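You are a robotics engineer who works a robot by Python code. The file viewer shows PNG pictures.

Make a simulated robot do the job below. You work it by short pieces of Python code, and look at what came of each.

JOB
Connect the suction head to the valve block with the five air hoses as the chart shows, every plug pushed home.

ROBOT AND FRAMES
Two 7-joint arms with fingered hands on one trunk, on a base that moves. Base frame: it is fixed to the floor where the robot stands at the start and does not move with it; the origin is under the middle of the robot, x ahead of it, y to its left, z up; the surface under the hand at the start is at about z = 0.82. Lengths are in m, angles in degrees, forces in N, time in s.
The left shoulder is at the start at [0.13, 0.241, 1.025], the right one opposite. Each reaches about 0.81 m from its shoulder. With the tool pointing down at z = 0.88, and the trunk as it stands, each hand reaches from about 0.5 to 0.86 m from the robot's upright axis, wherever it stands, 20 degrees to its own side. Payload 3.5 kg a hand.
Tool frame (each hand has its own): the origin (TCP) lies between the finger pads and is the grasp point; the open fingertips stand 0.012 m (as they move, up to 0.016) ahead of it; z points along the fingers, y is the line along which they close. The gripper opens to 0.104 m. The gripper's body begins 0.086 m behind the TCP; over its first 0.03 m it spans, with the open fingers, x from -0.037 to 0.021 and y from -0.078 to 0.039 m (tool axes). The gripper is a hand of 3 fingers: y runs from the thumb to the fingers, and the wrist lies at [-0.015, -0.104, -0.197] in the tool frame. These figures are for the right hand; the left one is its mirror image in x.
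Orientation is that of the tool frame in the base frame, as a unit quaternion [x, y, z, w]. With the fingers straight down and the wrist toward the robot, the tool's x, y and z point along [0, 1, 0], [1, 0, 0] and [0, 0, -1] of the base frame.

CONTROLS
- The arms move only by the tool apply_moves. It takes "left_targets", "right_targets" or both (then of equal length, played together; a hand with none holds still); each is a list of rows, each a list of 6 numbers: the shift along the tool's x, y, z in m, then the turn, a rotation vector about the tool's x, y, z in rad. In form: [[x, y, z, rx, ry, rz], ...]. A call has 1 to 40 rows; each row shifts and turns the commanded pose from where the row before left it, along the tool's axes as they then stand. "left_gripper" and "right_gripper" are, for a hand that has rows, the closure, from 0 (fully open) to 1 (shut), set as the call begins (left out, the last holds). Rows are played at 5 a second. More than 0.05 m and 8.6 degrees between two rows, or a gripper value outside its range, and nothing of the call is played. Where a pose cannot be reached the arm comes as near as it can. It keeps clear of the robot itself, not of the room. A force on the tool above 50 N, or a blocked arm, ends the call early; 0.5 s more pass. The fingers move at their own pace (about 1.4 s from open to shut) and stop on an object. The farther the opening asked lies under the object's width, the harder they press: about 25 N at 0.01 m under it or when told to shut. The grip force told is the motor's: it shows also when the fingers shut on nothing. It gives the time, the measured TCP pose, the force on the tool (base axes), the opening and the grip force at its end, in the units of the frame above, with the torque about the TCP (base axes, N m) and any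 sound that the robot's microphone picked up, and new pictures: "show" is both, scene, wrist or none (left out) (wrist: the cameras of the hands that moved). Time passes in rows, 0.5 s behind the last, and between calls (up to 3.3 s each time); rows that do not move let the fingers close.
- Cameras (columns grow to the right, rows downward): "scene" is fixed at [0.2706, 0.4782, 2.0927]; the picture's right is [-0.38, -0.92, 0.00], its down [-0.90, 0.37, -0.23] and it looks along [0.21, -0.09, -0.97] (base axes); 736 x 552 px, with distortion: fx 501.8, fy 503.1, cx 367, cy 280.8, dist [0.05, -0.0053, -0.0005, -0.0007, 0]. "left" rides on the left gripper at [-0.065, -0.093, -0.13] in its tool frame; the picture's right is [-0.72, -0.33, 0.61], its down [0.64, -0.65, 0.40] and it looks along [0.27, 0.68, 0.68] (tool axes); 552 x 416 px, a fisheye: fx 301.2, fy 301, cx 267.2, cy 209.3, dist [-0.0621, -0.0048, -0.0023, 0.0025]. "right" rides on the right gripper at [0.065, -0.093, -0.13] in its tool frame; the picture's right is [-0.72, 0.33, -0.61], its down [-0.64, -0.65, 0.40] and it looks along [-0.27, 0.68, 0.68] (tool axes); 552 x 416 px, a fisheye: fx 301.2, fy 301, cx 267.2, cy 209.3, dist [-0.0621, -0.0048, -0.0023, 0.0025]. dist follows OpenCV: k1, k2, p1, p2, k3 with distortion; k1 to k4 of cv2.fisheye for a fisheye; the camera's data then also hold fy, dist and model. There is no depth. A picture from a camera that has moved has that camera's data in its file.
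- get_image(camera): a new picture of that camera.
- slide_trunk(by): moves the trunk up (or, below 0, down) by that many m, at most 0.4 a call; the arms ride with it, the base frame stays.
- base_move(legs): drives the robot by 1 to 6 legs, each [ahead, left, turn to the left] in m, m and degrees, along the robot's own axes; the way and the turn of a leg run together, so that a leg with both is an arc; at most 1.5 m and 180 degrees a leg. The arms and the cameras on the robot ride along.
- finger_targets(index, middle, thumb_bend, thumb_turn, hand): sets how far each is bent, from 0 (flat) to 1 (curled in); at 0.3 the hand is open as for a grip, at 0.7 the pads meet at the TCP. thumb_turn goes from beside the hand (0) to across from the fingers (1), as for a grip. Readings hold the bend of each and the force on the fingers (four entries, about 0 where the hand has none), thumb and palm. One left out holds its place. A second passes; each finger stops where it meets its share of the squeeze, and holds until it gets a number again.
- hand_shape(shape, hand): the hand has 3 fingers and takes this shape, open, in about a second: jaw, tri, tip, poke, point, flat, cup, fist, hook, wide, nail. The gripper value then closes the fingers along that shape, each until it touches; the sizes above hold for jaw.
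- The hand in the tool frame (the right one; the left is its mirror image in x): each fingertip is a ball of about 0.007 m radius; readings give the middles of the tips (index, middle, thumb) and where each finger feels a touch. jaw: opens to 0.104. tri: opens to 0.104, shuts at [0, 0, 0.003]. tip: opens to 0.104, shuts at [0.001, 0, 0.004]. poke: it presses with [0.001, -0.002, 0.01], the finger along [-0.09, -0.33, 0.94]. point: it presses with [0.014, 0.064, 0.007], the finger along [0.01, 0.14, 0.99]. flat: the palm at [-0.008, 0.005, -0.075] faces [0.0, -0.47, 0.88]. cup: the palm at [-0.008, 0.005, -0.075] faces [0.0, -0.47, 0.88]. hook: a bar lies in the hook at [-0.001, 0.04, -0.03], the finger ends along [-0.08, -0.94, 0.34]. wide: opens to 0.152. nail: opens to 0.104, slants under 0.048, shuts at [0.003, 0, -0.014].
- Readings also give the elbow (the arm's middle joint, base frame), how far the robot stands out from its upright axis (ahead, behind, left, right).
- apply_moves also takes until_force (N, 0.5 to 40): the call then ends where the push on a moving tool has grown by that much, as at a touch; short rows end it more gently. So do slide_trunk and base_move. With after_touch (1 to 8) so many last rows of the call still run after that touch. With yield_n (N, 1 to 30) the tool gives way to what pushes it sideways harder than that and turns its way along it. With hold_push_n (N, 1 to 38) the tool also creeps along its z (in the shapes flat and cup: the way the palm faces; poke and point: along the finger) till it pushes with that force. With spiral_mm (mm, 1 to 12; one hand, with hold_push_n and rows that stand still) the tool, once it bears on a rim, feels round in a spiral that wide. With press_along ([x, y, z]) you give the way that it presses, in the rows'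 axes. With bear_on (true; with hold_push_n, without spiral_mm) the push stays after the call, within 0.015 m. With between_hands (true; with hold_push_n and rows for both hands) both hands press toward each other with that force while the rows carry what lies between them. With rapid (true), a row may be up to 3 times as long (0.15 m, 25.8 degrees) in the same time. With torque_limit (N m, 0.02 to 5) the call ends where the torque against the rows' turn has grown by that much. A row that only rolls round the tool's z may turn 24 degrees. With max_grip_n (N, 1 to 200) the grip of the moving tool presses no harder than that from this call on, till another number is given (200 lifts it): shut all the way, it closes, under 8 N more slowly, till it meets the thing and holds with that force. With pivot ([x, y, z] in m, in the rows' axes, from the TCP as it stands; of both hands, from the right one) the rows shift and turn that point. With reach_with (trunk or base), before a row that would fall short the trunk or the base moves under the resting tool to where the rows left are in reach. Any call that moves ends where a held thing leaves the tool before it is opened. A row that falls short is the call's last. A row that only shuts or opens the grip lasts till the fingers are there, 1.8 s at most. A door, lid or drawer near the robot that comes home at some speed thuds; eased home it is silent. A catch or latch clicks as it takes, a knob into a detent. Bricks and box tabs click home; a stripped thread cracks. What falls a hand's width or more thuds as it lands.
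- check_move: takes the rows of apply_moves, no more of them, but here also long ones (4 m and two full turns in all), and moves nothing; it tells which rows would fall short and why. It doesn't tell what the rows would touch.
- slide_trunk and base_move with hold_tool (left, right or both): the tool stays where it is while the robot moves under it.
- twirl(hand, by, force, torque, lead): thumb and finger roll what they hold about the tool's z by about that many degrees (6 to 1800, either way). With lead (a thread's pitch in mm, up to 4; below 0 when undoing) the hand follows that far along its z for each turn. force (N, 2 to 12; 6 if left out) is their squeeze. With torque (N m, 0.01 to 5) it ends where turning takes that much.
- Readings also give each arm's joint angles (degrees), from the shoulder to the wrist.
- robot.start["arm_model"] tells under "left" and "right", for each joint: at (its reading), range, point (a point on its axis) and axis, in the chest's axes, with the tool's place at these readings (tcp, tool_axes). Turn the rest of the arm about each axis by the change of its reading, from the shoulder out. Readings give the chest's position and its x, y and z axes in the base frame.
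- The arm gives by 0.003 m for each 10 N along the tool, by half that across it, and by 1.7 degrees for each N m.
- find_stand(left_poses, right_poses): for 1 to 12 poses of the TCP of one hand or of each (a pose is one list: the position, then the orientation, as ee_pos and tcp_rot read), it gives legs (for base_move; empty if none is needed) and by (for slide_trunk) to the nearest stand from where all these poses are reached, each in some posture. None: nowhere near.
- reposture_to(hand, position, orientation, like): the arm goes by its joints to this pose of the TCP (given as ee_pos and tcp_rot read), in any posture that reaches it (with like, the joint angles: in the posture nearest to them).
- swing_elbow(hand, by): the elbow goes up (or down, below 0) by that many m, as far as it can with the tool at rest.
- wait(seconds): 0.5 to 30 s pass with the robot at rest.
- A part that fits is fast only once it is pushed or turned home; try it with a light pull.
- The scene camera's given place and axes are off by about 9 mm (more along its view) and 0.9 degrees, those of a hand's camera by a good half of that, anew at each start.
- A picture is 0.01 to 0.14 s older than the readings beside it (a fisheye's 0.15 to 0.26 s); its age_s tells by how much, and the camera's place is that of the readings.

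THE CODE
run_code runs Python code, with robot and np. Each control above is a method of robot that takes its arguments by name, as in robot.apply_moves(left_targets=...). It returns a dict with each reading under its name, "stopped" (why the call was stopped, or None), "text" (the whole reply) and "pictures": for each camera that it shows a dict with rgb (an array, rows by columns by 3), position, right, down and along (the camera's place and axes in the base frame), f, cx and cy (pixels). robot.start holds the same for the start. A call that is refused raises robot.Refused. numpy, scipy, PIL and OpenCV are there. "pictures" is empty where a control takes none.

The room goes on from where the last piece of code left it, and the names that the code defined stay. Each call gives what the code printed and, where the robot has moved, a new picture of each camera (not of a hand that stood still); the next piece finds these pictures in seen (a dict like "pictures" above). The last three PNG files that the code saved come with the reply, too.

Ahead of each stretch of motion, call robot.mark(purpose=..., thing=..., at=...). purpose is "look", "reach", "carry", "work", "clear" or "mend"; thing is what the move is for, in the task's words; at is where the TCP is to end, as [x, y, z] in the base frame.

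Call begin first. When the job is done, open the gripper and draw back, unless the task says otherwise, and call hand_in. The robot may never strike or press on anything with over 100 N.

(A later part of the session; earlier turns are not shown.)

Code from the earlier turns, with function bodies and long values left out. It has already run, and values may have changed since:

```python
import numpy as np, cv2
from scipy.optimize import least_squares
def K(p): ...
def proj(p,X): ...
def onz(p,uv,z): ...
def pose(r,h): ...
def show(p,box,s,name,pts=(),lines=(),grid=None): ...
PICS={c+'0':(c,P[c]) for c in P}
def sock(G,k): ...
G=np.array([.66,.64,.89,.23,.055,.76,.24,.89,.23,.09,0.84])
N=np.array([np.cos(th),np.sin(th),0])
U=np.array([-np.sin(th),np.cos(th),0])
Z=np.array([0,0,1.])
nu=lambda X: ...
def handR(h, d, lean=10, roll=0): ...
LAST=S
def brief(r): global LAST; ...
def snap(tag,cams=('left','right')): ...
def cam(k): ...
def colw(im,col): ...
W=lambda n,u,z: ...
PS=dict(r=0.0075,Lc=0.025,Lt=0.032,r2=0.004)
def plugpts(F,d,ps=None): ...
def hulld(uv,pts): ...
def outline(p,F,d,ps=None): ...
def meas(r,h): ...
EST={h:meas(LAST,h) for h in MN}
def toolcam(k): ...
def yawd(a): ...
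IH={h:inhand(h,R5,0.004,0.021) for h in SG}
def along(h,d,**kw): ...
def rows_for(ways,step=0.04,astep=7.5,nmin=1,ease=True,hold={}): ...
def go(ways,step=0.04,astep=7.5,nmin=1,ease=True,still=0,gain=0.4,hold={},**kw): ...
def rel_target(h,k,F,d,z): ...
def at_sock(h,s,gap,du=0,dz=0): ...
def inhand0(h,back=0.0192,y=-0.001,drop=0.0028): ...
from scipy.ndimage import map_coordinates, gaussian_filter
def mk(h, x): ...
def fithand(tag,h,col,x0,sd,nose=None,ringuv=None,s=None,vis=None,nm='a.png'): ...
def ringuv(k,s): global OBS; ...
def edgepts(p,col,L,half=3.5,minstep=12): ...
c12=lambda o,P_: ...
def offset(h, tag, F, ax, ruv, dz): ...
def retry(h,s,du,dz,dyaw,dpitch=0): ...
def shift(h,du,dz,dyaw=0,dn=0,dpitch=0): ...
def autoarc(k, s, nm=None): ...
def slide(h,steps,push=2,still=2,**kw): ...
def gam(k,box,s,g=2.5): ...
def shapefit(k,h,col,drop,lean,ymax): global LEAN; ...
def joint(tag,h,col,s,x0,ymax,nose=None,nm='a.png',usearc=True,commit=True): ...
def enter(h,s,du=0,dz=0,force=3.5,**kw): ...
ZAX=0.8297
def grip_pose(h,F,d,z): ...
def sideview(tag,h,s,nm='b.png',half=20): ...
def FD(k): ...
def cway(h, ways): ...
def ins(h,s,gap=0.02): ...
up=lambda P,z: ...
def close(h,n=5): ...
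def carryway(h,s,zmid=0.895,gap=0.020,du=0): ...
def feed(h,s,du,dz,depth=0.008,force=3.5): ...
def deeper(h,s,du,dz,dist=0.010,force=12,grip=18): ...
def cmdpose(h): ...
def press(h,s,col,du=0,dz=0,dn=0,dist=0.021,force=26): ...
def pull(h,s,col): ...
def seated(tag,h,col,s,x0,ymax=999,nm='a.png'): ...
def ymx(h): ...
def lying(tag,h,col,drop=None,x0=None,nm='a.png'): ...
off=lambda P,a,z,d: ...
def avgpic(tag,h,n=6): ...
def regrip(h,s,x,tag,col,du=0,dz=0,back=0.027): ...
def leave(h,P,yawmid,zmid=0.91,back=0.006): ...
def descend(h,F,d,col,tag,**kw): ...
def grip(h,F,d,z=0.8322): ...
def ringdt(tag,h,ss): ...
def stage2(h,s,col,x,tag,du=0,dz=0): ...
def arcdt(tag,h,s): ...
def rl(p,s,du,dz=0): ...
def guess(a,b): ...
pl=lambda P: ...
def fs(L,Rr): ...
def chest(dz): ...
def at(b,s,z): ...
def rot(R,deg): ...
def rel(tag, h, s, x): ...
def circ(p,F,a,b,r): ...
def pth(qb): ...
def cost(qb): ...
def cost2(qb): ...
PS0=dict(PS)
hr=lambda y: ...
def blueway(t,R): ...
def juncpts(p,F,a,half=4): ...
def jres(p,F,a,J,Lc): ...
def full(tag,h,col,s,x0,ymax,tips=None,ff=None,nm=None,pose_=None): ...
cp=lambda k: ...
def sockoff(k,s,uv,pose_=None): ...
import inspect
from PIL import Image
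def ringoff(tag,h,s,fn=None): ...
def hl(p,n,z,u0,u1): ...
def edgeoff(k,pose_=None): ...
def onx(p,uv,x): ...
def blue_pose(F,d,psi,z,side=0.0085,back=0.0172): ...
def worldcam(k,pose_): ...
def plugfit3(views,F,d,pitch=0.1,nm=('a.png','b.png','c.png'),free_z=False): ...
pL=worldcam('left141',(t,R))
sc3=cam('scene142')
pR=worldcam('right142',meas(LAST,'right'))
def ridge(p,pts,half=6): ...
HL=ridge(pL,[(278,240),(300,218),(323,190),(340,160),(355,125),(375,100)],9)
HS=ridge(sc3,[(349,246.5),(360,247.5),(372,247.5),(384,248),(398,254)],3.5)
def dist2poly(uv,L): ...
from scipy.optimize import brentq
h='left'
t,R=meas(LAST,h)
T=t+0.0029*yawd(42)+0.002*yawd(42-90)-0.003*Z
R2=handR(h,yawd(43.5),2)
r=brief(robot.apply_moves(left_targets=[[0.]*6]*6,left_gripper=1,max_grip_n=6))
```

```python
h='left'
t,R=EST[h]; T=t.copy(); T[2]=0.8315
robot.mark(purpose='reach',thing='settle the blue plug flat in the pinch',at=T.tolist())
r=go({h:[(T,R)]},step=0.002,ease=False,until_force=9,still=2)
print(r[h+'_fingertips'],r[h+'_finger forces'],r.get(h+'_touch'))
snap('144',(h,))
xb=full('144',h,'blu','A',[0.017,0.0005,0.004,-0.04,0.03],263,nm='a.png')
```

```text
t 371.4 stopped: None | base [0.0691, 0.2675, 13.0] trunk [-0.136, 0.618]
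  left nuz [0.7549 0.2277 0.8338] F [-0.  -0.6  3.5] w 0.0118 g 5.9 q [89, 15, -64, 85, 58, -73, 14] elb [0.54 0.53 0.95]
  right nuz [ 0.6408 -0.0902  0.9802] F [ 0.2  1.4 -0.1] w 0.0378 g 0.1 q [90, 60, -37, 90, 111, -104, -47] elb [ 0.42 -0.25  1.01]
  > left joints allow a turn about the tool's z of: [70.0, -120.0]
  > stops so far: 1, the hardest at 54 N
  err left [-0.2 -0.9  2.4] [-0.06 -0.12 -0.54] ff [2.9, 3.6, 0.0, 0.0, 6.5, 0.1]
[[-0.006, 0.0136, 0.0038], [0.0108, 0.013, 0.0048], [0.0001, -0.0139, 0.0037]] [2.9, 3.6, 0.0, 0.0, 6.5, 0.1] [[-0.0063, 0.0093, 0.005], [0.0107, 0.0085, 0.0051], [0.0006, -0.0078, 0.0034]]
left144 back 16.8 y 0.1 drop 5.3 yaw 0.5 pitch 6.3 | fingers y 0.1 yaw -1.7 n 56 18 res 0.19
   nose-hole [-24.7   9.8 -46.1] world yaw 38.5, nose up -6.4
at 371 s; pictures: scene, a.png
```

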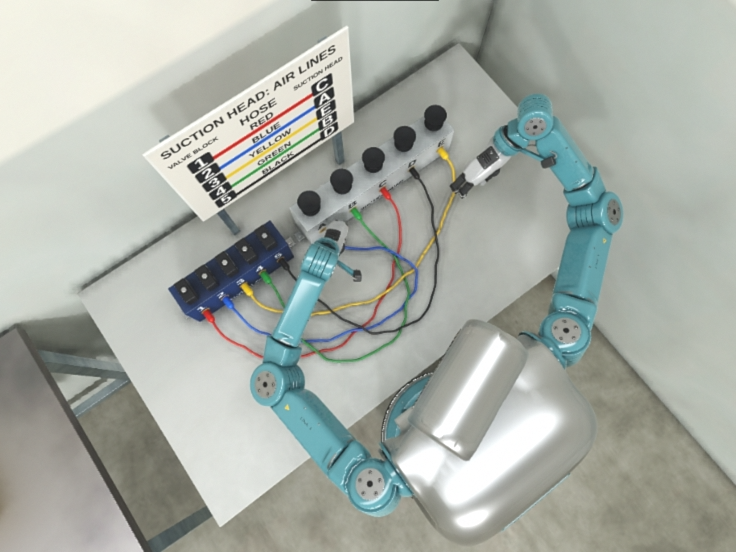

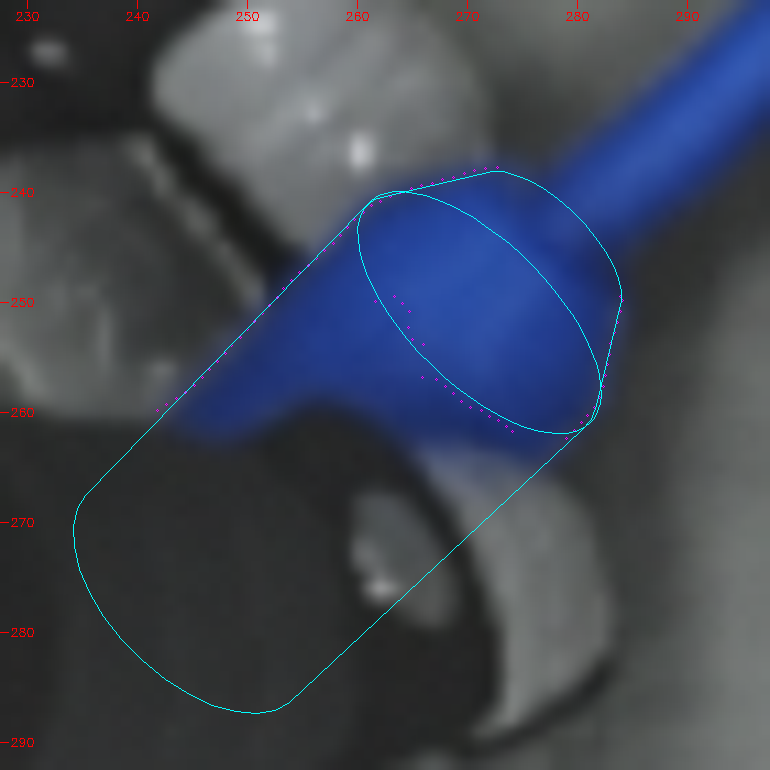

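```python
h='left'; s='A'
IH[h]=mk(h,[0.0168,0.0001,0.0040,-0.035,0.05])
t,R=EST[h]; E=at_sock(h,s,0.020); E2=at_sock(h,s,0.031,-0.002,0.001)
way=[(t+0.010*Z-0.001*N,R),(W(0.749,0.232,0.862),handR(h,yawd(26),2)),(E2[0],handR(h,yawd(5),2)),E]
rw=rows_for({h:way},step=0.02,astep=6,hold={h:1}); c=robot.check_move(**rw); print(c['text'])
if 'every row is in reach' in c['text']:
    robot.mark(purpose='carry',thing='blue plug to port A',at=E[0].tolist())
    r=go({h:way},step=0.02,astep=6,hold={h:1},still=3,left_gripper=1,max_grip_n=10)
    print(r[h+'_fingertips'],r[h+'_finger forces'],r.get(h+'_touch'))
    snap('145',(h,))
    xb=full('145',h,'blu','A',[0.0168,0.0001,0.004,-0.035,0.05],261,nm='a.png')
    try: print(autoarc('left145','A','b.png'))
    except Exception as e: print(e)
```

```text
every row is in reach
left fingertips at the last pose, as now bent (base frame): [[0.689, 0.391, 0.868], [0.705, 0.395, 0.869], [0.689, 0.42, 0.87]]
t 374.5 stopped: None | base [0.0691, 0.2675, 13.0] trunk [-0.136, 0.618]
  left nuz [0.7638 0.2409 0.8743] F [ 1.3  0.7 -0.8] w 0.0121 g 9.9 q [95, 8, -56, 59, 87, -82, -49] elb [0.55 0.5  0.99]
  right nuz [ 0.6412 -0.0902  0.9802] F [ 0.3 -0.3  0.4] w 0.0378 g 0.1 q [90, 60, -37, 90, 111, -104, -47] elb [ 0.42 -0.25  1.01]
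  > left joints allow a turn about the tool's z of: [20.0, -170.0]
  > stops so far: 1, the hardest at 54 N
  err left [-0.6  1.3  0.2] [ 0.06  0.22 -0.17] ff [5.5, 3.3, 0.0, 0.1, 8.5, 0.0]
[[-0.0055, 0.0144, 0.0032], [0.0108, 0.013, 0.0048], [-0.0004, -0.0129, 0.0026]] [5.5, 3.3, 0.0, 0.1, 8.5, 0.0] [[-0.0061, 0.0091, 0.0041], [0.0107, 0.0082, 0.0057], [0.0008, -0.0076, 0.004]]
left145 back 17.8 y 0.7 drop 7.2 yaw -3.9 pitch 2.8 | fingers y 0.9 yaw -5.7 n 51 26 res 0.15
   nose-hole [-4.1  0.9 -3.1] world yaw 1.8, nose up -0.0
left145 A ring shift [-0.12  1.07] 32
[222.9705 294.4956]
at 375 s; pictures: scene, left, a.png, b.png
```

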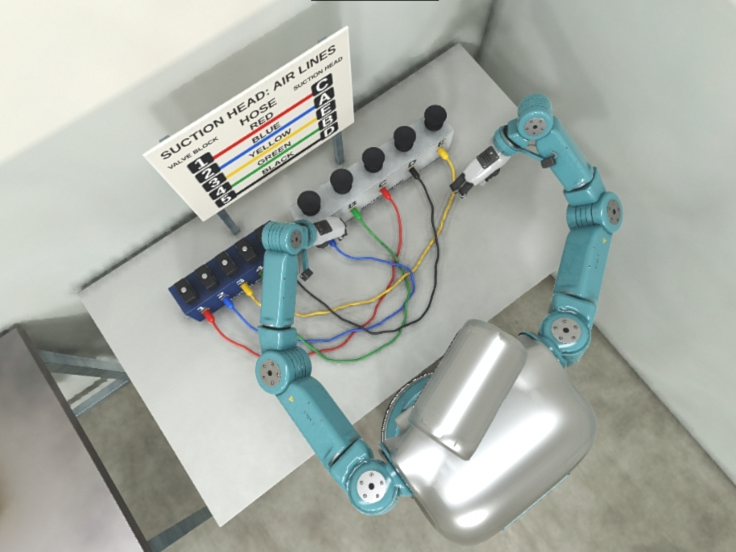

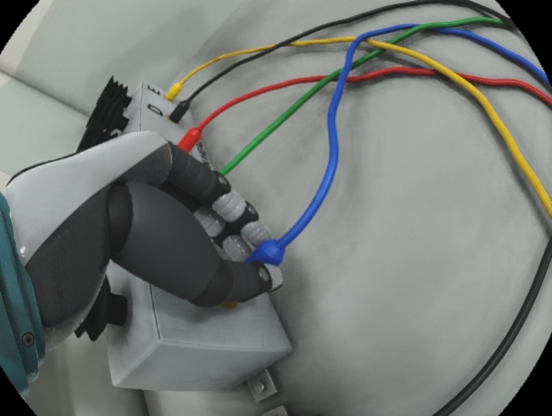

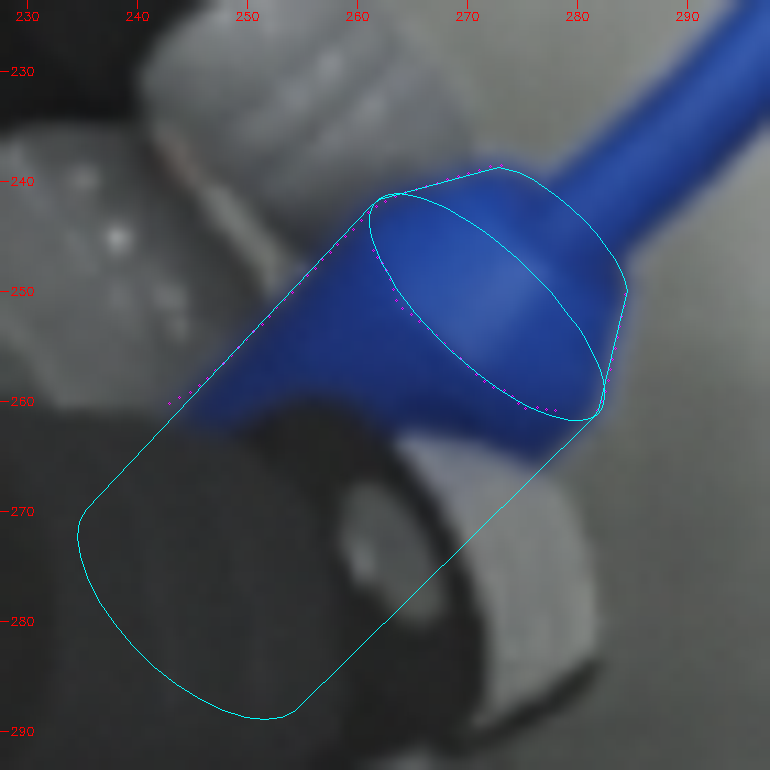

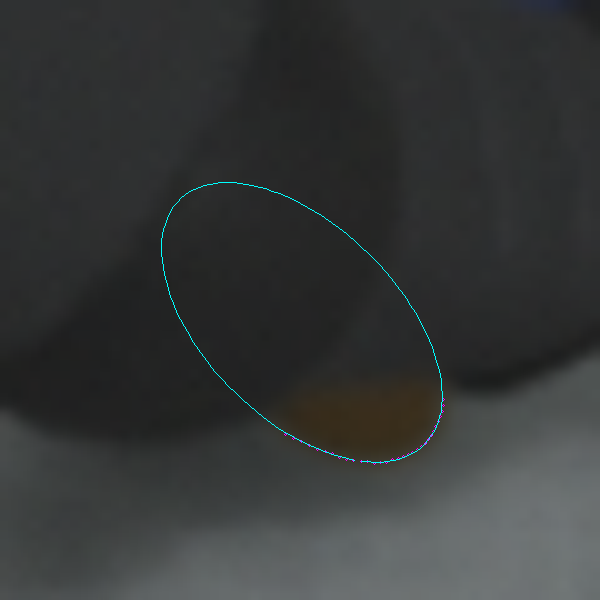

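```python
def full2(tag,x0,ymax,fdrop=None,y=None,yaw=None,sy=0.0003,syaw=0.03,nm=None,rr=0.00825,h='left',usej=True):
    PS.update(r=rr,r2=rr-0.00325)
    k=h+tag; p=toolcam(k); x=np.array(x0,float); dn=np.array([-np.sin(np.radians(2)),0,np.cos(np.radians(2))])
    for half in(5,3,2):
        F,a=mk(h,x); c=edgepts(p,'blu',outline(p,F,a),half); c=c[c[:,1]<ymax]; c=c[np.linalg.norm(c-proj(p,F-a*(PS['Lt']+0.003)),axis=1)>8.5]
        J=juncpts(p,F,a,half=5 if half==5 else 3); J=J[J[:,1]<ymax+1]
        def f(x):
            F,a=mk(h,x); e=hulld(proj(p,plugpts(F,a)),c); j=jres(p,F,a,J,PS['Lc']+0.0003) if usej else np.zeros(0); rb=lambda e,fs:np.sign(e)*fs*np.sqrt(np.log1p((e/fs)**2))
            pr=[x[4]/0.3]
            if fdrop is not None: pr.append((F@dn-fdrop)/0.0002)
            if y is not None: pr.append((x[1]-y)/sy)
            if yaw is not None: pr.append((x[3]-np.radians(yaw))/syaw)
            return np.r_[rb(e,0.8)/0.9,rb(j,1.0)/1.2,pr]
        sol=least_squares(f,x,x_scale=[.001,.001,.001,.03,.03]); x=sol.x
    F,a=mk(h,x); nose=F+0.015*a
    print(k,'back %.1f y %.1f drop %.1f yaw %.1f pitch %.1f'%(*(x[:3]*1e3),*np.degrees(x[3:5])),'front drop %.1f nose y %.1f drop %.1f'%(F@dn*1e3,nose[1]*1e3,nose@dn*1e3),'cost %.1f'%sol.cost,len(c),len(J),'nose px',proj(p,nose).round(1))
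    if nm:
        m=proj(p,F-0.018*a).astype(int); show(p,(m[0]-35,m[1]-35,m[0]+35,m[1]+35),11,nm,[(*u,0.15) for u in c]+[(*u[:2],0.15) for u in J],[outline(p,F,a),circ(p,F,a,PS['Lc']+0.0003,PS['r'])],grid=10)
    PS.update(PS0)
    return x
full2('140',[0.016,-0.005,0.006,-0.33,0.19],266,fdrop=0.0090,yaw=-19)
full2('143',[0.0165,-0.0005,0.0046,-0.04,0.14],262,fdrop=0.0070,yaw=-2.5)
full2('143',[0.0165,-0.0005,0.0046,-0.04,0.14],262,fdrop=0.0070,yaw=-2.5,syaw=0.005)
full2('144',[0.016,-0.0015,0.003,-0.04,0.05],262,fdrop=0.0042,yaw=-2.5)
full2('144',[0.016,-0.0015,0.003,-0.04,0.05],262,fdrop=0.0042,yaw=-2.5,syaw=0.005)
for yy in(-0.0015,-0.001,-0.0005,0.0):
    for yw in(-2.5,-4.5):
        full2('145',[0.0165,yy,0.004,-0.06,0.05],262,y=yy,yaw=yw,syaw=0.005)
full2('145',[0.0165,-0.001,0.004,-0.06,0.05],262,y=-0.001,nm='a.png')
A_=show(PICS['left144'][1],(225,215,300,295),8,None,grid=10);B_=show(PICS['left145'][1],(225,215,300,295),8,None,grid=10)
Image.fromarray(np.hstack([A_,B_])).save('b.png')
```

```text
left140 back 16.0 y -5.5 drop 6.4 yaw -20.4 pitch 10.1 front drop 9.0 nose y -16.2 drop 11.5 cost 3.7 53 17 nose px [244.8 309.3]
left143 back 16.8 y -0.6 drop 4.8 yaw -3.3 pitch 7.6 front drop 7.0 nose y -2.5 drop 9.0 cost 5.2 55 20 nose px [233.  293.1]
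left143 back 16.6 y -0.7 drop 4.7 yaw -2.5 pitch 8.1 front drop 7.0 nose y -2.1 drop 9.1 cost 5.4 55 20 nose px [233.2 292.5]
left144 back 15.8 y -2.3 drop 2.8 yaw -1.5 pitch 5.2 front drop 4.2 nose y -3.1 drop 5.6 cost 6.1 55 16 nose px [230.2 292.2]
left144 back 16.0 y -2.0 drop 3.1 yaw -2.5 pitch 4.0 front drop 4.2 nose y -3.4 drop 5.3 cost 6.2 55 16 nose px [229.7 292.7]
left145 back 16.3 y -1.4 drop 4.8 yaw -2.6 pitch 3.7 front drop 5.9 nose y -2.8 drop 6.8 cost 4.6 54 25 nose px [230.9 292.7]
left145 back 16.7 y -1.4 drop 4.8 yaw -4.5 pitch 2.3 front drop 5.4 nose y -3.9 drop 6.0 cost 3.0 53 25 nose px [230.1 294.1]
left145 back 16.6 y -0.9 drop 5.3 yaw -2.6 pitch 3.7 front drop 6.4 nose y -2.3 drop 7.3 cost 4.1 54 25 nose px [231.  292.5]
left145 back 16.9 y -0.9 drop 5.3 yaw -4.5 pitch 2.5 front drop 6.0 nose y -3.5 drop 6.7 cost 2.4 53 25 nose px [230.4 293.9]
left145 back 16.9 y -0.4 drop 5.9 yaw -2.6 pitch 3.8 front drop 7.0 nose y -1.8 drop 7.9 cost 3.2 52 25 nose px [231.2 292.3]
left145 back 17.2 y -0.5 drop 5.8 yaw -4.5 pitch 2.3 front drop 6.5 nose y -3.0 drop 7.1 cost 2.5 53 26 nose px [230.5 293.7]
left145 back 17.2 y 0.1 drop 6.4 yaw -2.6 pitch 3.7 front drop 7.5 nose y -1.4 drop 8.4 cost 3.0 54 25 nose px [231.3 292.1]
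left145 back 17.5 y -0.0 drop 6.4 yaw -4.5 pitch 2.4 front drop 7.1 nose y -2.5 drop 7.7 cost 2.1 52 26 nose px [230.7 293.5]
left145 back 17.0 y -1.0 drop 5.3 yaw -5.0 pitch 2.0 front drop 5.9 nose y -3.8 drop 6.4 cost 2.5 53 26 nose px [230.2 294.3]
at 375 s; pictures: a.png, b.png
```

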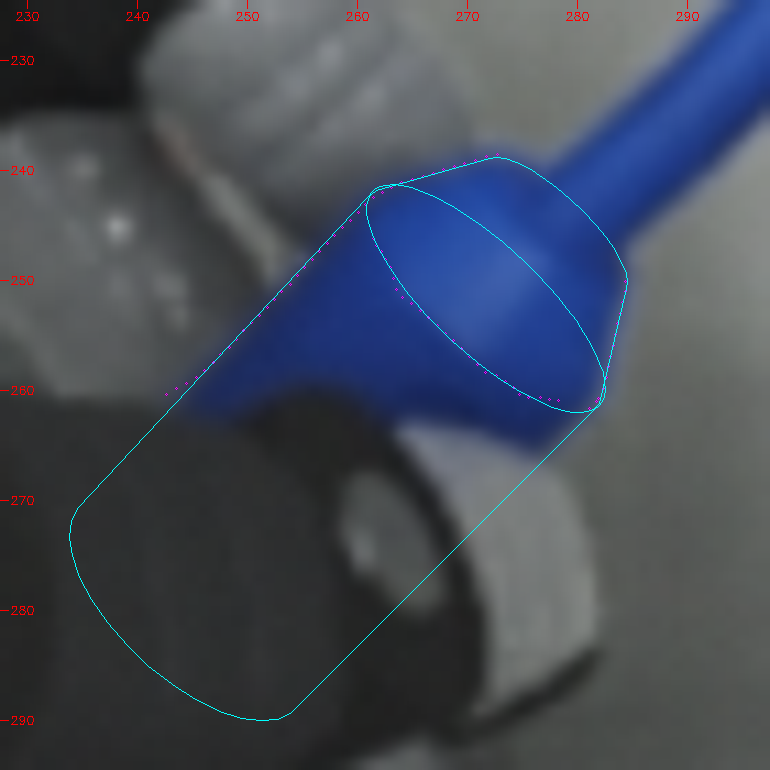

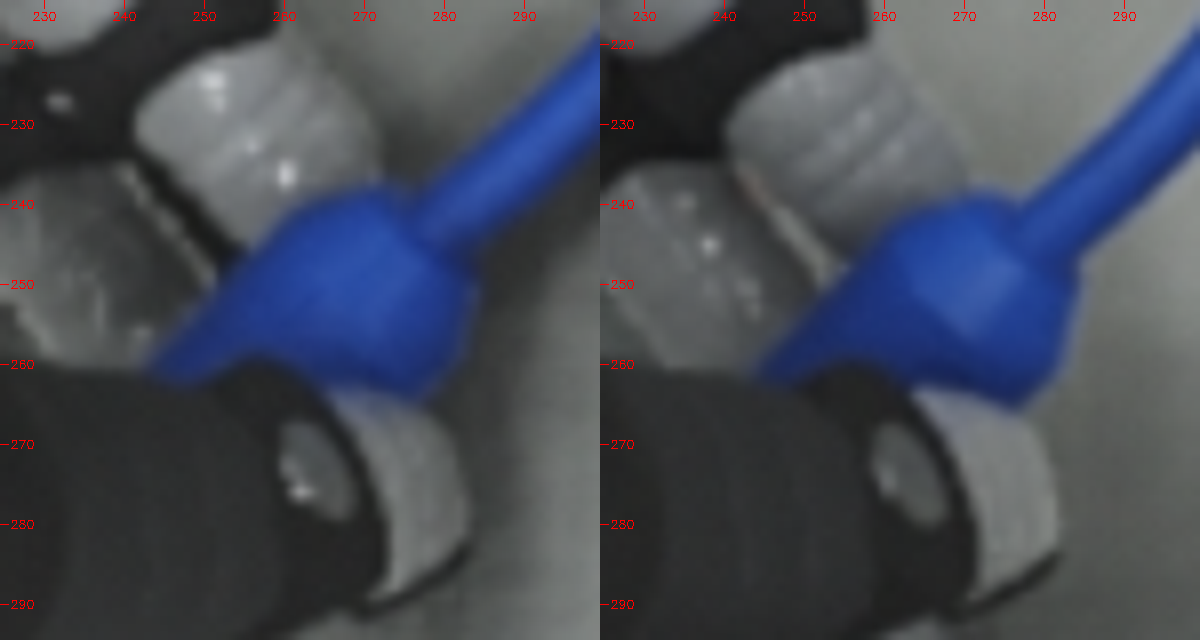

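```python
h='left'; s='A'
xb=np.array([0.0168,-0.0011,0.0051,np.radians(-4.0),np.radians(2.7)])
rel('145',h,s,xb)
e=arcdt('145',h,s)
print(nu(EST[h][0]),nu(cp('left145')[0]),nu(pose(LAST,h)[0]))
EST[h]=(EST[h][0]+e,EST[h][1]); IH[h]=mk(h,xb)
rel('145',h,s,xb)
if np.abs(nu(e)).max()<0.002:
    r=feed(h,s,0.0,0.0002)
    snap('146',(h,)); x6=full2('146',xb,262,y=-0.0011,yaw=-4,nm='a.png')
    t,R=meas(LAST,h); print('gap',-(t+R@mk(h,x6)[0]-sock(G,s))@N, r.get(h+'_touch'))
```

```text
left145 A ring shift [-0.12  1.07] 32
nose - ring px [ 7.43 -0.85] J [[-0.89, 0.42, -1.18], [0.85, 1.22, -0.26]] est [-5.2  2.8 -1. ]
  n -5 -> u,z [ 2.42 -1.66]
  n 0 -> u,z [-2.18 -7.08]
  n 0.5 -> u,z [-2.64 -7.62]
  n 1 -> u,z [-3.1  -8.16]
left145 A ring shift [-0.12  1.07] 32
dt [-0.2  0.  -0.2] res [ 0.34 -0.09]
[0.7651 0.2397 0.8737] [0.7656 0.2401 0.8733] [0.7638 0.2409 0.8743]
left145 A ring shift [-0.12  1.07] 32
nose - ring px [ 7.43 -0.85] J [[-0.89, 0.42, -1.18], [0.85, 1.22, -0.26]] est [-5.3  2.8 -1.1]
  n -5 -> u,z [ 2.42 -1.66]
  n 0 -> u,z [-2.18 -7.07]
  n 0.5 -> u,z [-2.63 -7.61]
  n 1 -> u,z [-3.09 -8.15]
t 377.1 stopped: stopped in row 8 (left hand): the force on the tool changed by as much as was asked; the commanded pose now lies on the row's line, as far along as the tool got | base [0.0691, 0.2675, 13.0] trunk [-0.136, 0.618]
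  left nuz [0.7705 0.2367 0.8738] F [-1.9 -0.1 -1.3] w 0.0118 g 9.9 q [96, 6, -56, 54, 88, -83, -53] elb [0.55 0.49 1.  ]
  right nuz [ 0.641  -0.0903  0.9802] F [ 0.1 -0.2 -0.6] w 0.0378 g 0.0 q [90, 60, -37, 90, 111, -104, -47] elb [ 0.42 -0.25  1.01]
  > left joints allow a turn about the tool's z of: [20.0, -170.0]
  > stops so far: 1, the hardest at 54 N
  > stopped in row 8 (left hand): the force on the tool changed by as much as was asked; the commanded pose now lies on the row's line, as far along as the tool got
  est left [0.7705 0.237  0.8741]
   left front - socket (mm) [-14.7  -1.   -0.6] F [-1.9 -0.1 -1.3] M [ 0.02 -0.    0.01] tips [[-0.0055, 0.0144, 0.0032], [0.0115, 0.0122, 0.0036], [-0.0011, -0.0133, 0.0034]] [5.4, 2.8, 0.1, 0.0, 8.3, 0.0]
left146 back 15.9 y -1.0 drop 6.2 yaw -5.9 pitch 2.0 front drop 6.8 nose y -4.2 drop 7.3 cost 3.6 53 26 nose px [232.5 294.2]
gap 0.015533938346684605 [[-0.0065, 0.0095, 0.0036], [0.0098, 0.0074, 0.0064], [-0.0004, -0.0076, 0.0033]]
at 377 s; pictures: scene, left, a.png
```

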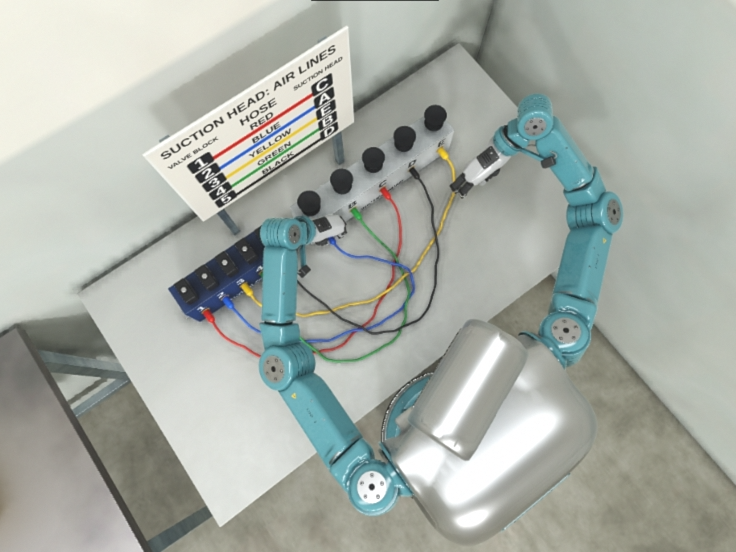

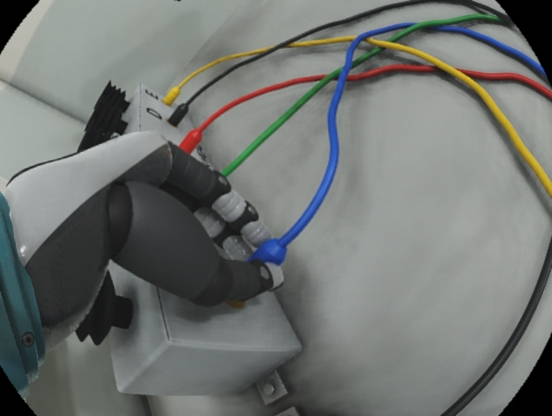

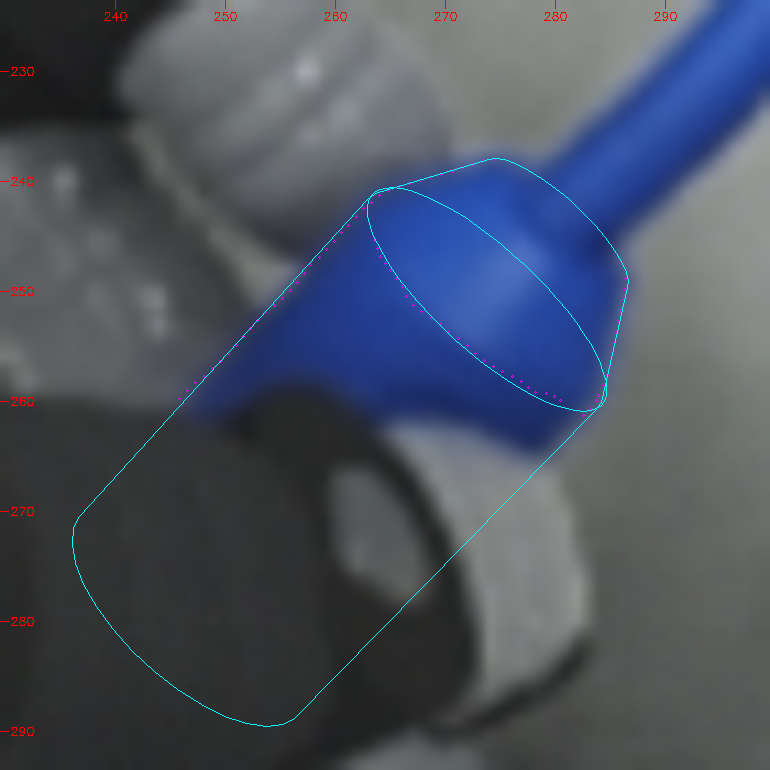

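```python
h='left'; s='A'
snap('147',(h,))
print(autoarc('left147','A','b.png'))
for yy,yw in((-0.001,-4),(-0.001,-6),(-0.0005,-6),(-0.0016,-6),(-0.001,-8)):
    x7=full2('147',x6,262,y=yy,yaw=yw,syaw=0.005); rel('147',h,s,x7)
print(nu(EST[h][0]),nu(cp('left147')[0]),nu(pose(LAST,h)[0]))
```

```text
left147 A ring shift [0.12 0.01] 35
[230.7156 294.3421]
left147 back 15.7 y -0.8 drop 6.3 yaw -4.1 pitch 3.2 front drop 7.2 nose y -3.0 drop 8.0 cost 4.8 55 26 nose px [233.  292.8]
left147 A ring shift [0.12 0.01] 35
nose - ring px [ 2.29 -1.51] J [[-0.92, 0.49, -1.19], [0.92, 1.22, -0.26]] est [-0.8 -1.2 -2.1]
  n -5 -> u,z [3.2  3.26]
  n 0 -> u,z [-1.8  -2.67]
  n 0.5 -> u,z [-2.3  -3.26]
  n 1 -> u,z [-2.8  -3.86]
left147 back 16.0 y -0.9 drop 6.3 yaw -6.0 pitch 1.7 front drop 6.8 nose y -4.2 drop 7.2 cost 2.7 53 26 nose px [232.3 294.2]
left147 A ring shift [0.12 0.01] 35
nose - ring px [ 1.61 -0.1 ] J [[-0.92, 0.49, -1.19], [0.92, 1.22, -0.26]] est [-0.5 -0.1 -1.3]
  n -5 -> u,z [4.59 4.41]
  n 0 -> u,z [-0.4  -1.53]
  n 0.5 -> u,z [-0.9  -2.12]
  n 1 -> u,z [-1.4  -2.71]
left147 back 16.3 y -0.4 drop 6.8 yaw -6.0 pitch 1.7 front drop 7.3 nose y -3.7 drop 7.7 cost 2.3 54 26 nose px [232.4 294. ]
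left147 A ring shift [0.12 0.01] 35
nose - ring px [ 1.73 -0.33] J [[-0.92, 0.49, -1.19], [0.92, 1.22, -0.26]] est [-0.2 -0.6 -1.8]
  n -5 -> u,z [4.37 4.22]
  n 0 -> u,z [-0.63 -1.72]
  n 0.5 -> u,z [-1.13 -2.31]
  n 1 -> u,z [-1.63 -2.9 ]
left147 back 15.7 y -1.5 drop 5.6 yaw -6.1 pitch 1.7 front drop 6.1 nose y -4.7 drop 6.5 cost 3.4 54 26 nose px [232.1 294.5]
left147 A ring shift [0.12 0.01] 35
nose - ring px [1.38 0.14] J [[-0.92, 0.49, -1.19], [0.92, 1.22, -0.26]] est [-0.8  0.4 -0.6]
  n -5 -> u,z [4.85 4.71]
  n 0 -> u,z [-0.14 -1.22]
  n 0.5 -> u,z [-0.64 -1.81]
  n 1 -> u,z [-1.14 -2.41]
left147 back 16.3 y -1.0 drop 6.3 yaw -8.0 pitch 0.5 front drop 6.4 nose y -5.3 drop 6.5 cost 2.5 54 26 nose px [231.9 295.6]
left147 A ring shift [0.12 0.01] 35
nose - ring px [1.21 1.27] J [[-0.92, 0.49, -1.19], [0.92, 1.22, -0.26]] est [-0.3  1.  -0.6]
  n -5 -> u,z [5.91 5.29]
  n 0 -> u,z [ 0.91 -0.64]
  n 0.5 -> u,z [ 0.41 -1.24]
  n 1 -> u,z [-0.09 -1.83]
[0.7705 0.237  0.8741] [0.7704 0.2373 0.8744] [0.7705 0.2367 0.8738]
at 377 s; pictures: b.png
```

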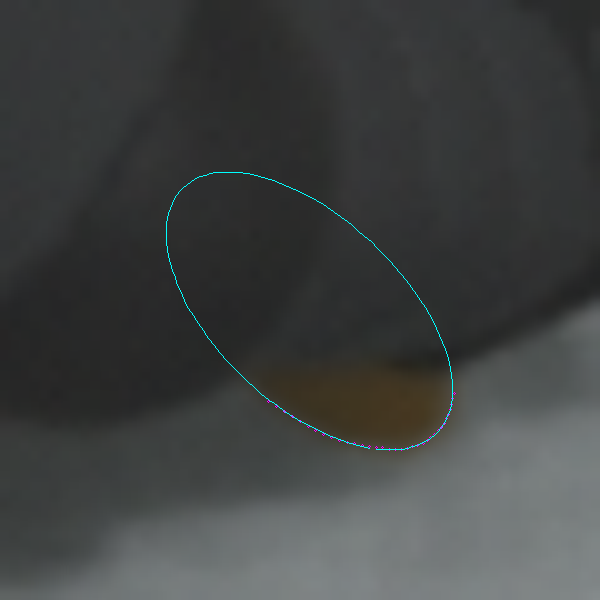

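```python
h='left'; s='A'
x7=np.array([0.016,-0.0009,0.0063,np.radians(-6),np.radians(1.7)]); IH[h]=mk(h,x7)
def gapnow():
    t,R=meas(LAST,h); return -(t+R@IH[h][0]-sock(G,s))@N
g0=gapnow()
robot.mark(purpose='work',thing='blue plug into port A',at=(EST[h][0]+0.005*N+0.002*Z).tolist())
r=slide(h,[(0.0003,0.0009),(0.0003,0.0009),(0.0001,0.0006)],push=2.2,still=2)
g1=gapnow(); print('gap',g0,g1,r[h+'_width'],r[h+'_finger forces'])
snap('148',(h,))
if 0.008<r[h+'_width'] and g0-g1>0.0010 and g0-g1<0.0035:
    r=along(h,0.007,step=0.0015,until_force=3.5); g1=gapnow(); print('gap',g1,r[h+'_width'])
    snap('148',(h,))
x8=full2('148',x7,262,y=-0.001,yaw=-6,nm='a.png'); rel('148',h,s,x8)
t,R=meas(LAST,h); g2=-(t+R@mk(h,x8)[0]-sock(G,s))@N; print('gap',g2)
if g2<0.0125 and 0.008<r[h+'_width']:
    r=deeper(h,s,0,-0.0012,dist=0.011,force=13,grip=13)
    snap('149',(h,)); x9=full2('149',x8,262,y=-0.001,yaw=-5,nm='b.png')
    t,R=meas(LAST,h); print('gap',-(t+R@mk(h,x9)[0]-sock(G,s))@N)
```

```text
t 378.2 stopped: None | base [0.0691, 0.2675, 13.0] trunk [-0.136, 0.618]
  left nuz [0.77   0.2389 0.877 ] F [-3.8 -0.7  0. ] w 0.0118 g 10.5 q [96, 6, -56, 54, 88, -83, -53] elb [0.55 0.49 1.  ]
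  right nuz [ 0.641  -0.0903  0.9803] F [ 0.9 -0.1  0.4] w 0.0378 g 0.0 q [90, 60, -37, 90, 111, -104, -47] elb [ 0.42 -0.25  1.01]
  > left joints allow a turn about the tool's z of: [20.0, -170.0]
  > stops so far: 1, the hardest at 54 N
  est left [0.7702 0.2386 0.8768]
gap 0.015478062503692777 0.015707537513654658 0.0118 [5.2, 2.8, 0.1, 0.0, 7.6, 0.0]
left148 back 16.0 y -1.0 drop 6.4 yaw -5.8 pitch 3.7 front drop 7.4 nose y -4.1 drop 8.3 cost 2.8 55 26 nose px [233.6 294.4]
left148 A ring shift [ 0.17 -0.41] 33
nose - ring px [0.8  1.23] J [[-0.91, 0.49, -1.16], [0.91, 1.2, -0.26]] est [-0.7  1.4  0.3]
  n -5 -> u,z [6.04 5.78]
  n 0 -> u,z [ 0.96 -0.28]
  n 0.5 -> u,z [ 0.45 -0.89]
  n 1 -> u,z [-0.05 -1.49]
gap 0.015702635337802567
at 378 s; pictures: scene, a.png
```

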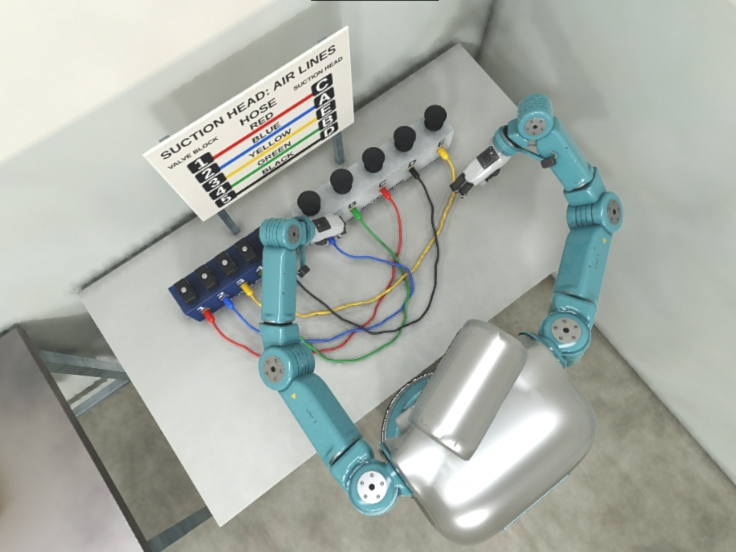

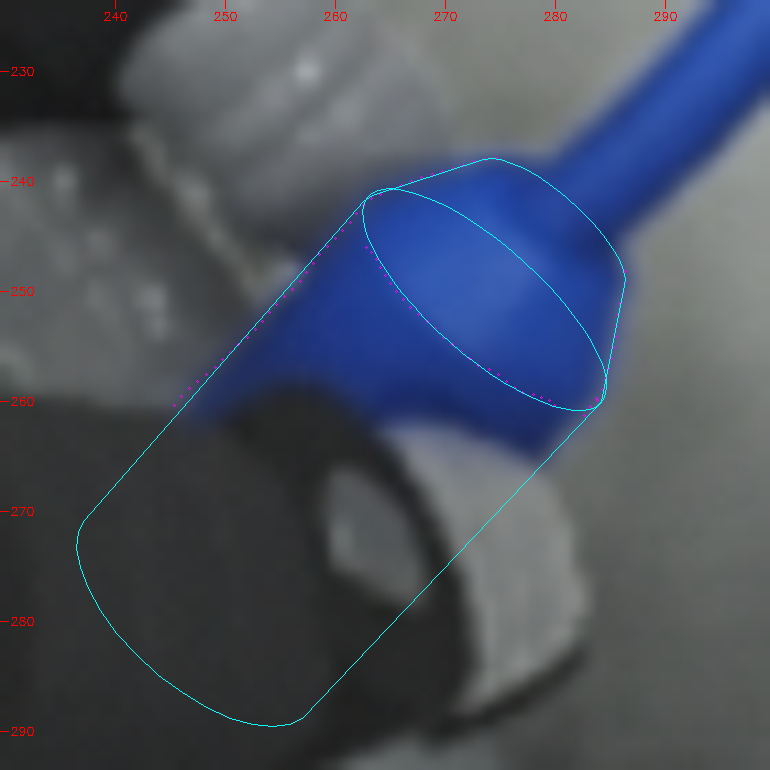

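```python
COL={'1':'red','2':'blu','3':'yel','4':'grn','5':'blk'}
LL=[]
for k,(c,p) in PICS.items():
    if c!='left': continue
    try: t,R=cp(k)
    except Exception: continue
    for s_ in '12345':
        v=nu(t-sock(G,s_))
        if -0.045<v[0]<-0.015 and abs(v[1])<0.008 and abs(v[2])<0.01: LL.append((k,s_)); print(k,s_,(v*1e3).round(1),round(np.degrees(np.arctan2(R[:,0]@U,R[:,0]@N)),1))
```

```text
left6 1 [-44.3   1.1   1.5] -0.2
left7 1 [-36.2   0.    4.5] -0.3
left8 1 [-38.    1.6   3.3] 2.4
left9 1 [-30.7  -1.2   5.1] -2.3
left10 1 [-29.4   0.1   5.9] -2.9
left11 1 [-16.3  -0.3   8.2] -5.0
left12 1 [-21.3   1.4   7.5] -3.9
left62 2 [-36.   -2.4   3.2] -0.1
left63 2 [-25.9  -1.5   2.8] -2.6
left64 2 [-21.8  -2.1   4.3] -2.7
left65 2 [-35.9  -3.7   4.4] -0.2
left66 2 [-25.4  -1.5   4. ] 0.2
left72 4 [-35.4  -1.    1.2] -0.1
left73 4 [-28.4  -3.3   3.9] -0.1
left74 4 [-23.7  -3.    2.7] -0.6
left74r 4 [-35.4  -1.5   2.9] 0.4
left75 4 [-31.6  -0.8   3.2] 0.2
left88 3 [-41.8  -2.    2.6] -0.2
left89 3 [-36.6  -1.9   4. ] -0.1
left90 3 [-35.7  -1.6   4.4] -0.3
left91 3 [-37.4  -2.    2.9] -0.2
left92 3 [-33.3  -3.1   1.8] -0.2
left93 3 [-27.4  -1.    4.4] -0.6
left94 3 [-31.4  -1.1   2.5] 0.2
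left95 3 [-25.9  -1.1   3.4] 0.3
left99 5 [-36.2  -2.6   1.1] -0.1
left100 5 [-36.2  -2.6   1.1] -0.1
left101 5 [-35.5  -2.5   2.6] -0.1
left102 5 [-27.   -3.2   3.5] 2.4
left103 5 [-22.8  -4.1   3.3] 2.3
left103r 5 [-34.1  -2.1   3.3] 0.1
left104 5 [-31.2  -2.    2.9] 0.1
at 378 s; pictures: none, as the robot has not moved
```

```python
exec(inspect.getsource(full2).replace("def full2(tag,","def full3(tag,col,").replace("'blu'","col"))
COL['4']='gre'
import io,contextlib
ims=[]
for tag,s_,ym in (('62','2',262),('63','2',262),('64','2',262),('65','2',268),('72','4',262),('73','4',262),('74','4',262),('74r','4',268),('93','3',262),('148','A',262),('147','A',262)):
    k='left'+tag; t,R=cp(k); col=COL.get(s_,'blu'); p=toolcam(k)
    try:
        with contextlib.redirect_stdout(io.StringIO()):
            b0=0.027 if tag in('65','74r') else 0.0165
            x0_=seated(tag,'left',col,s_,[b0,-0.001,0.003 if s_!='A' else 0.006,0 if s_!='A' else -0.1,0],ym,nm=None)
            uv=autoarc(k,s_)
        xx=full3(tag,col,x0_,ym,y=-0.001,sy=0.0006,yaw=0 if s_!='A' else -6,syaw=0.05,nm='t.png'); ims.append(np.array(Image.open('t.png').resize((385,385))))
        F,a=mk('left',xx); S_=(sock(G,s_)-t)@R; gap=(S_-F)@a
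        d=proj(p,F+gap*a)-uv; J=np.array([(proj(p,S_+0.001*(R.T@v))-proj(p,S_)) for v in(N,U,Z)]).T; pn=np.array([J[1,0],-J[0,0]]); pn/=np.linalg.norm(pn)
        print('      gap %.1f  px'%(gap*1e3),d.round(2),'perp %.2f'%(d@pn),'u,z',np.linalg.solve(J[:,1:],d).round(2),'| by pose',(nu(t+R@(F+gap*a)-sock(G,s_))*1e3).round(1))
    except Exception as e: print(k,'fail',e)
while len(ims)%4: ims.append(np.zeros_like(ims[0]))
Image.fromarray(np.vstack([np.hstack(ims[i:i+4]) for i in range(0,len(ims),4)])).save('a.png')
```

```text
left62 back 16.5 y -0.7 drop 4.7 yaw -4.5 pitch -1.0 front drop 4.4 nose y -3.2 drop 4.2 cost 3.9 54 26 nose px [227.9 292.5]
      gap 19.6  px [2.31 1.61] perp 2.71 u,z [ 0.87 -1.69] | by pose [-0.1  1.1 -0.8]
left63 back 16.4 y -0.8 drop 4.3 yaw -3.8 pitch -2.0 front drop 3.7 nose y -2.8 drop 3.2 cost 3.8 55 26 nose px [226.7 291.7]
left63 fail unsupported operand type(s) for -: 'float' and 'NoneType'
left64 back 14.9 y -0.7 drop 3.6 yaw -5.3 pitch -0.3 front drop 3.5 nose y -3.5 drop 3.4 cost 4.2 58 26 nose px [228.8 291.3]
left64 fail unsupported operand type(s) for -: 'float' and 'NoneType'
left65 back 27.6 y -1.0 drop 4.3 yaw -1.9 pitch -1.6 front drop 3.5 nose y -2.3 drop 3.1 cost 1.1 40 13 nose px [215.5 300. ]
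left65 fail unsupported operand type(s) for -: 'float' and 'NoneType'
left72 back 19.1 y -1.0 drop 6.0 yaw -0.1 pitch 0.5 front drop 6.2 nose y -1.1 drop 6.3 cost 1.8 46 19 nose px [226.7 292.7]
left72 fail unsupported operand type(s) for -: 'float' and 'NoneType'
left73 back 18.7 y -1.0 drop 5.8 yaw 0.3 pitch 0.6 front drop 6.0 nose y -0.9 drop 6.1 cost 1.6 48 20 nose px [226.9 292. ]
left73 fail unsupported operand type(s) for -: 'float' and 'NoneType'
left74 back 17.1 y -0.9 drop 5.4 yaw -1.6 pitch 0.4 front drop 5.5 nose y -1.8 drop 5.6 cost 2.2 51 19 nose px [228.3 291.7]
left74 fail unsupported operand type(s) for -: 'float' and 'NoneType'
left74r back 28.5 y -1.1 drop 5.8 yaw 1.2 pitch -1.2 front drop 5.2 nose y -0.2 drop 4.9 cost 1.6 38 13 nose px [215.9 298.5]
left74r fail unsupported operand type(s) for -: 'float' and 'NoneType'
left93 back 21.2 y -0.9 drop 2.8 yaw -0.2 pitch -0.1 front drop 2.8 nose y -1.0 drop 2.7 cost 4.0 41 16 nose px [220.6 293.3]
left93 fail unsupported operand type(s) for -: 'float' and 'NoneType'
left148 back 16.0 y -0.9 drop 6.4 yaw -5.6 pitch 3.8 front drop 7.5 nose y -3.9 drop 8.5 cost 2.7 55 26 nose px [233.7 294.2]
      gap 15.5  px [0.47 1.52] perp 1.40 u,z [1.29 0.14] | by pose [-0.   0.9 -0.1]
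left147 back 16.2 y -0.8 drop 6.4 yaw -6.8 pitch 1.2 front drop 6.7 nose y -4.5 drop 7.1 cost 2.5 54 26 nose px [232.2 294.7]
      gap 15.4  px [1.08 0.79] perp 1.32 u,z [ 0.5 -0.7] | by pose [-0.   0.5 -0.8]
at 378 s; pictures: t.png, a.png
```

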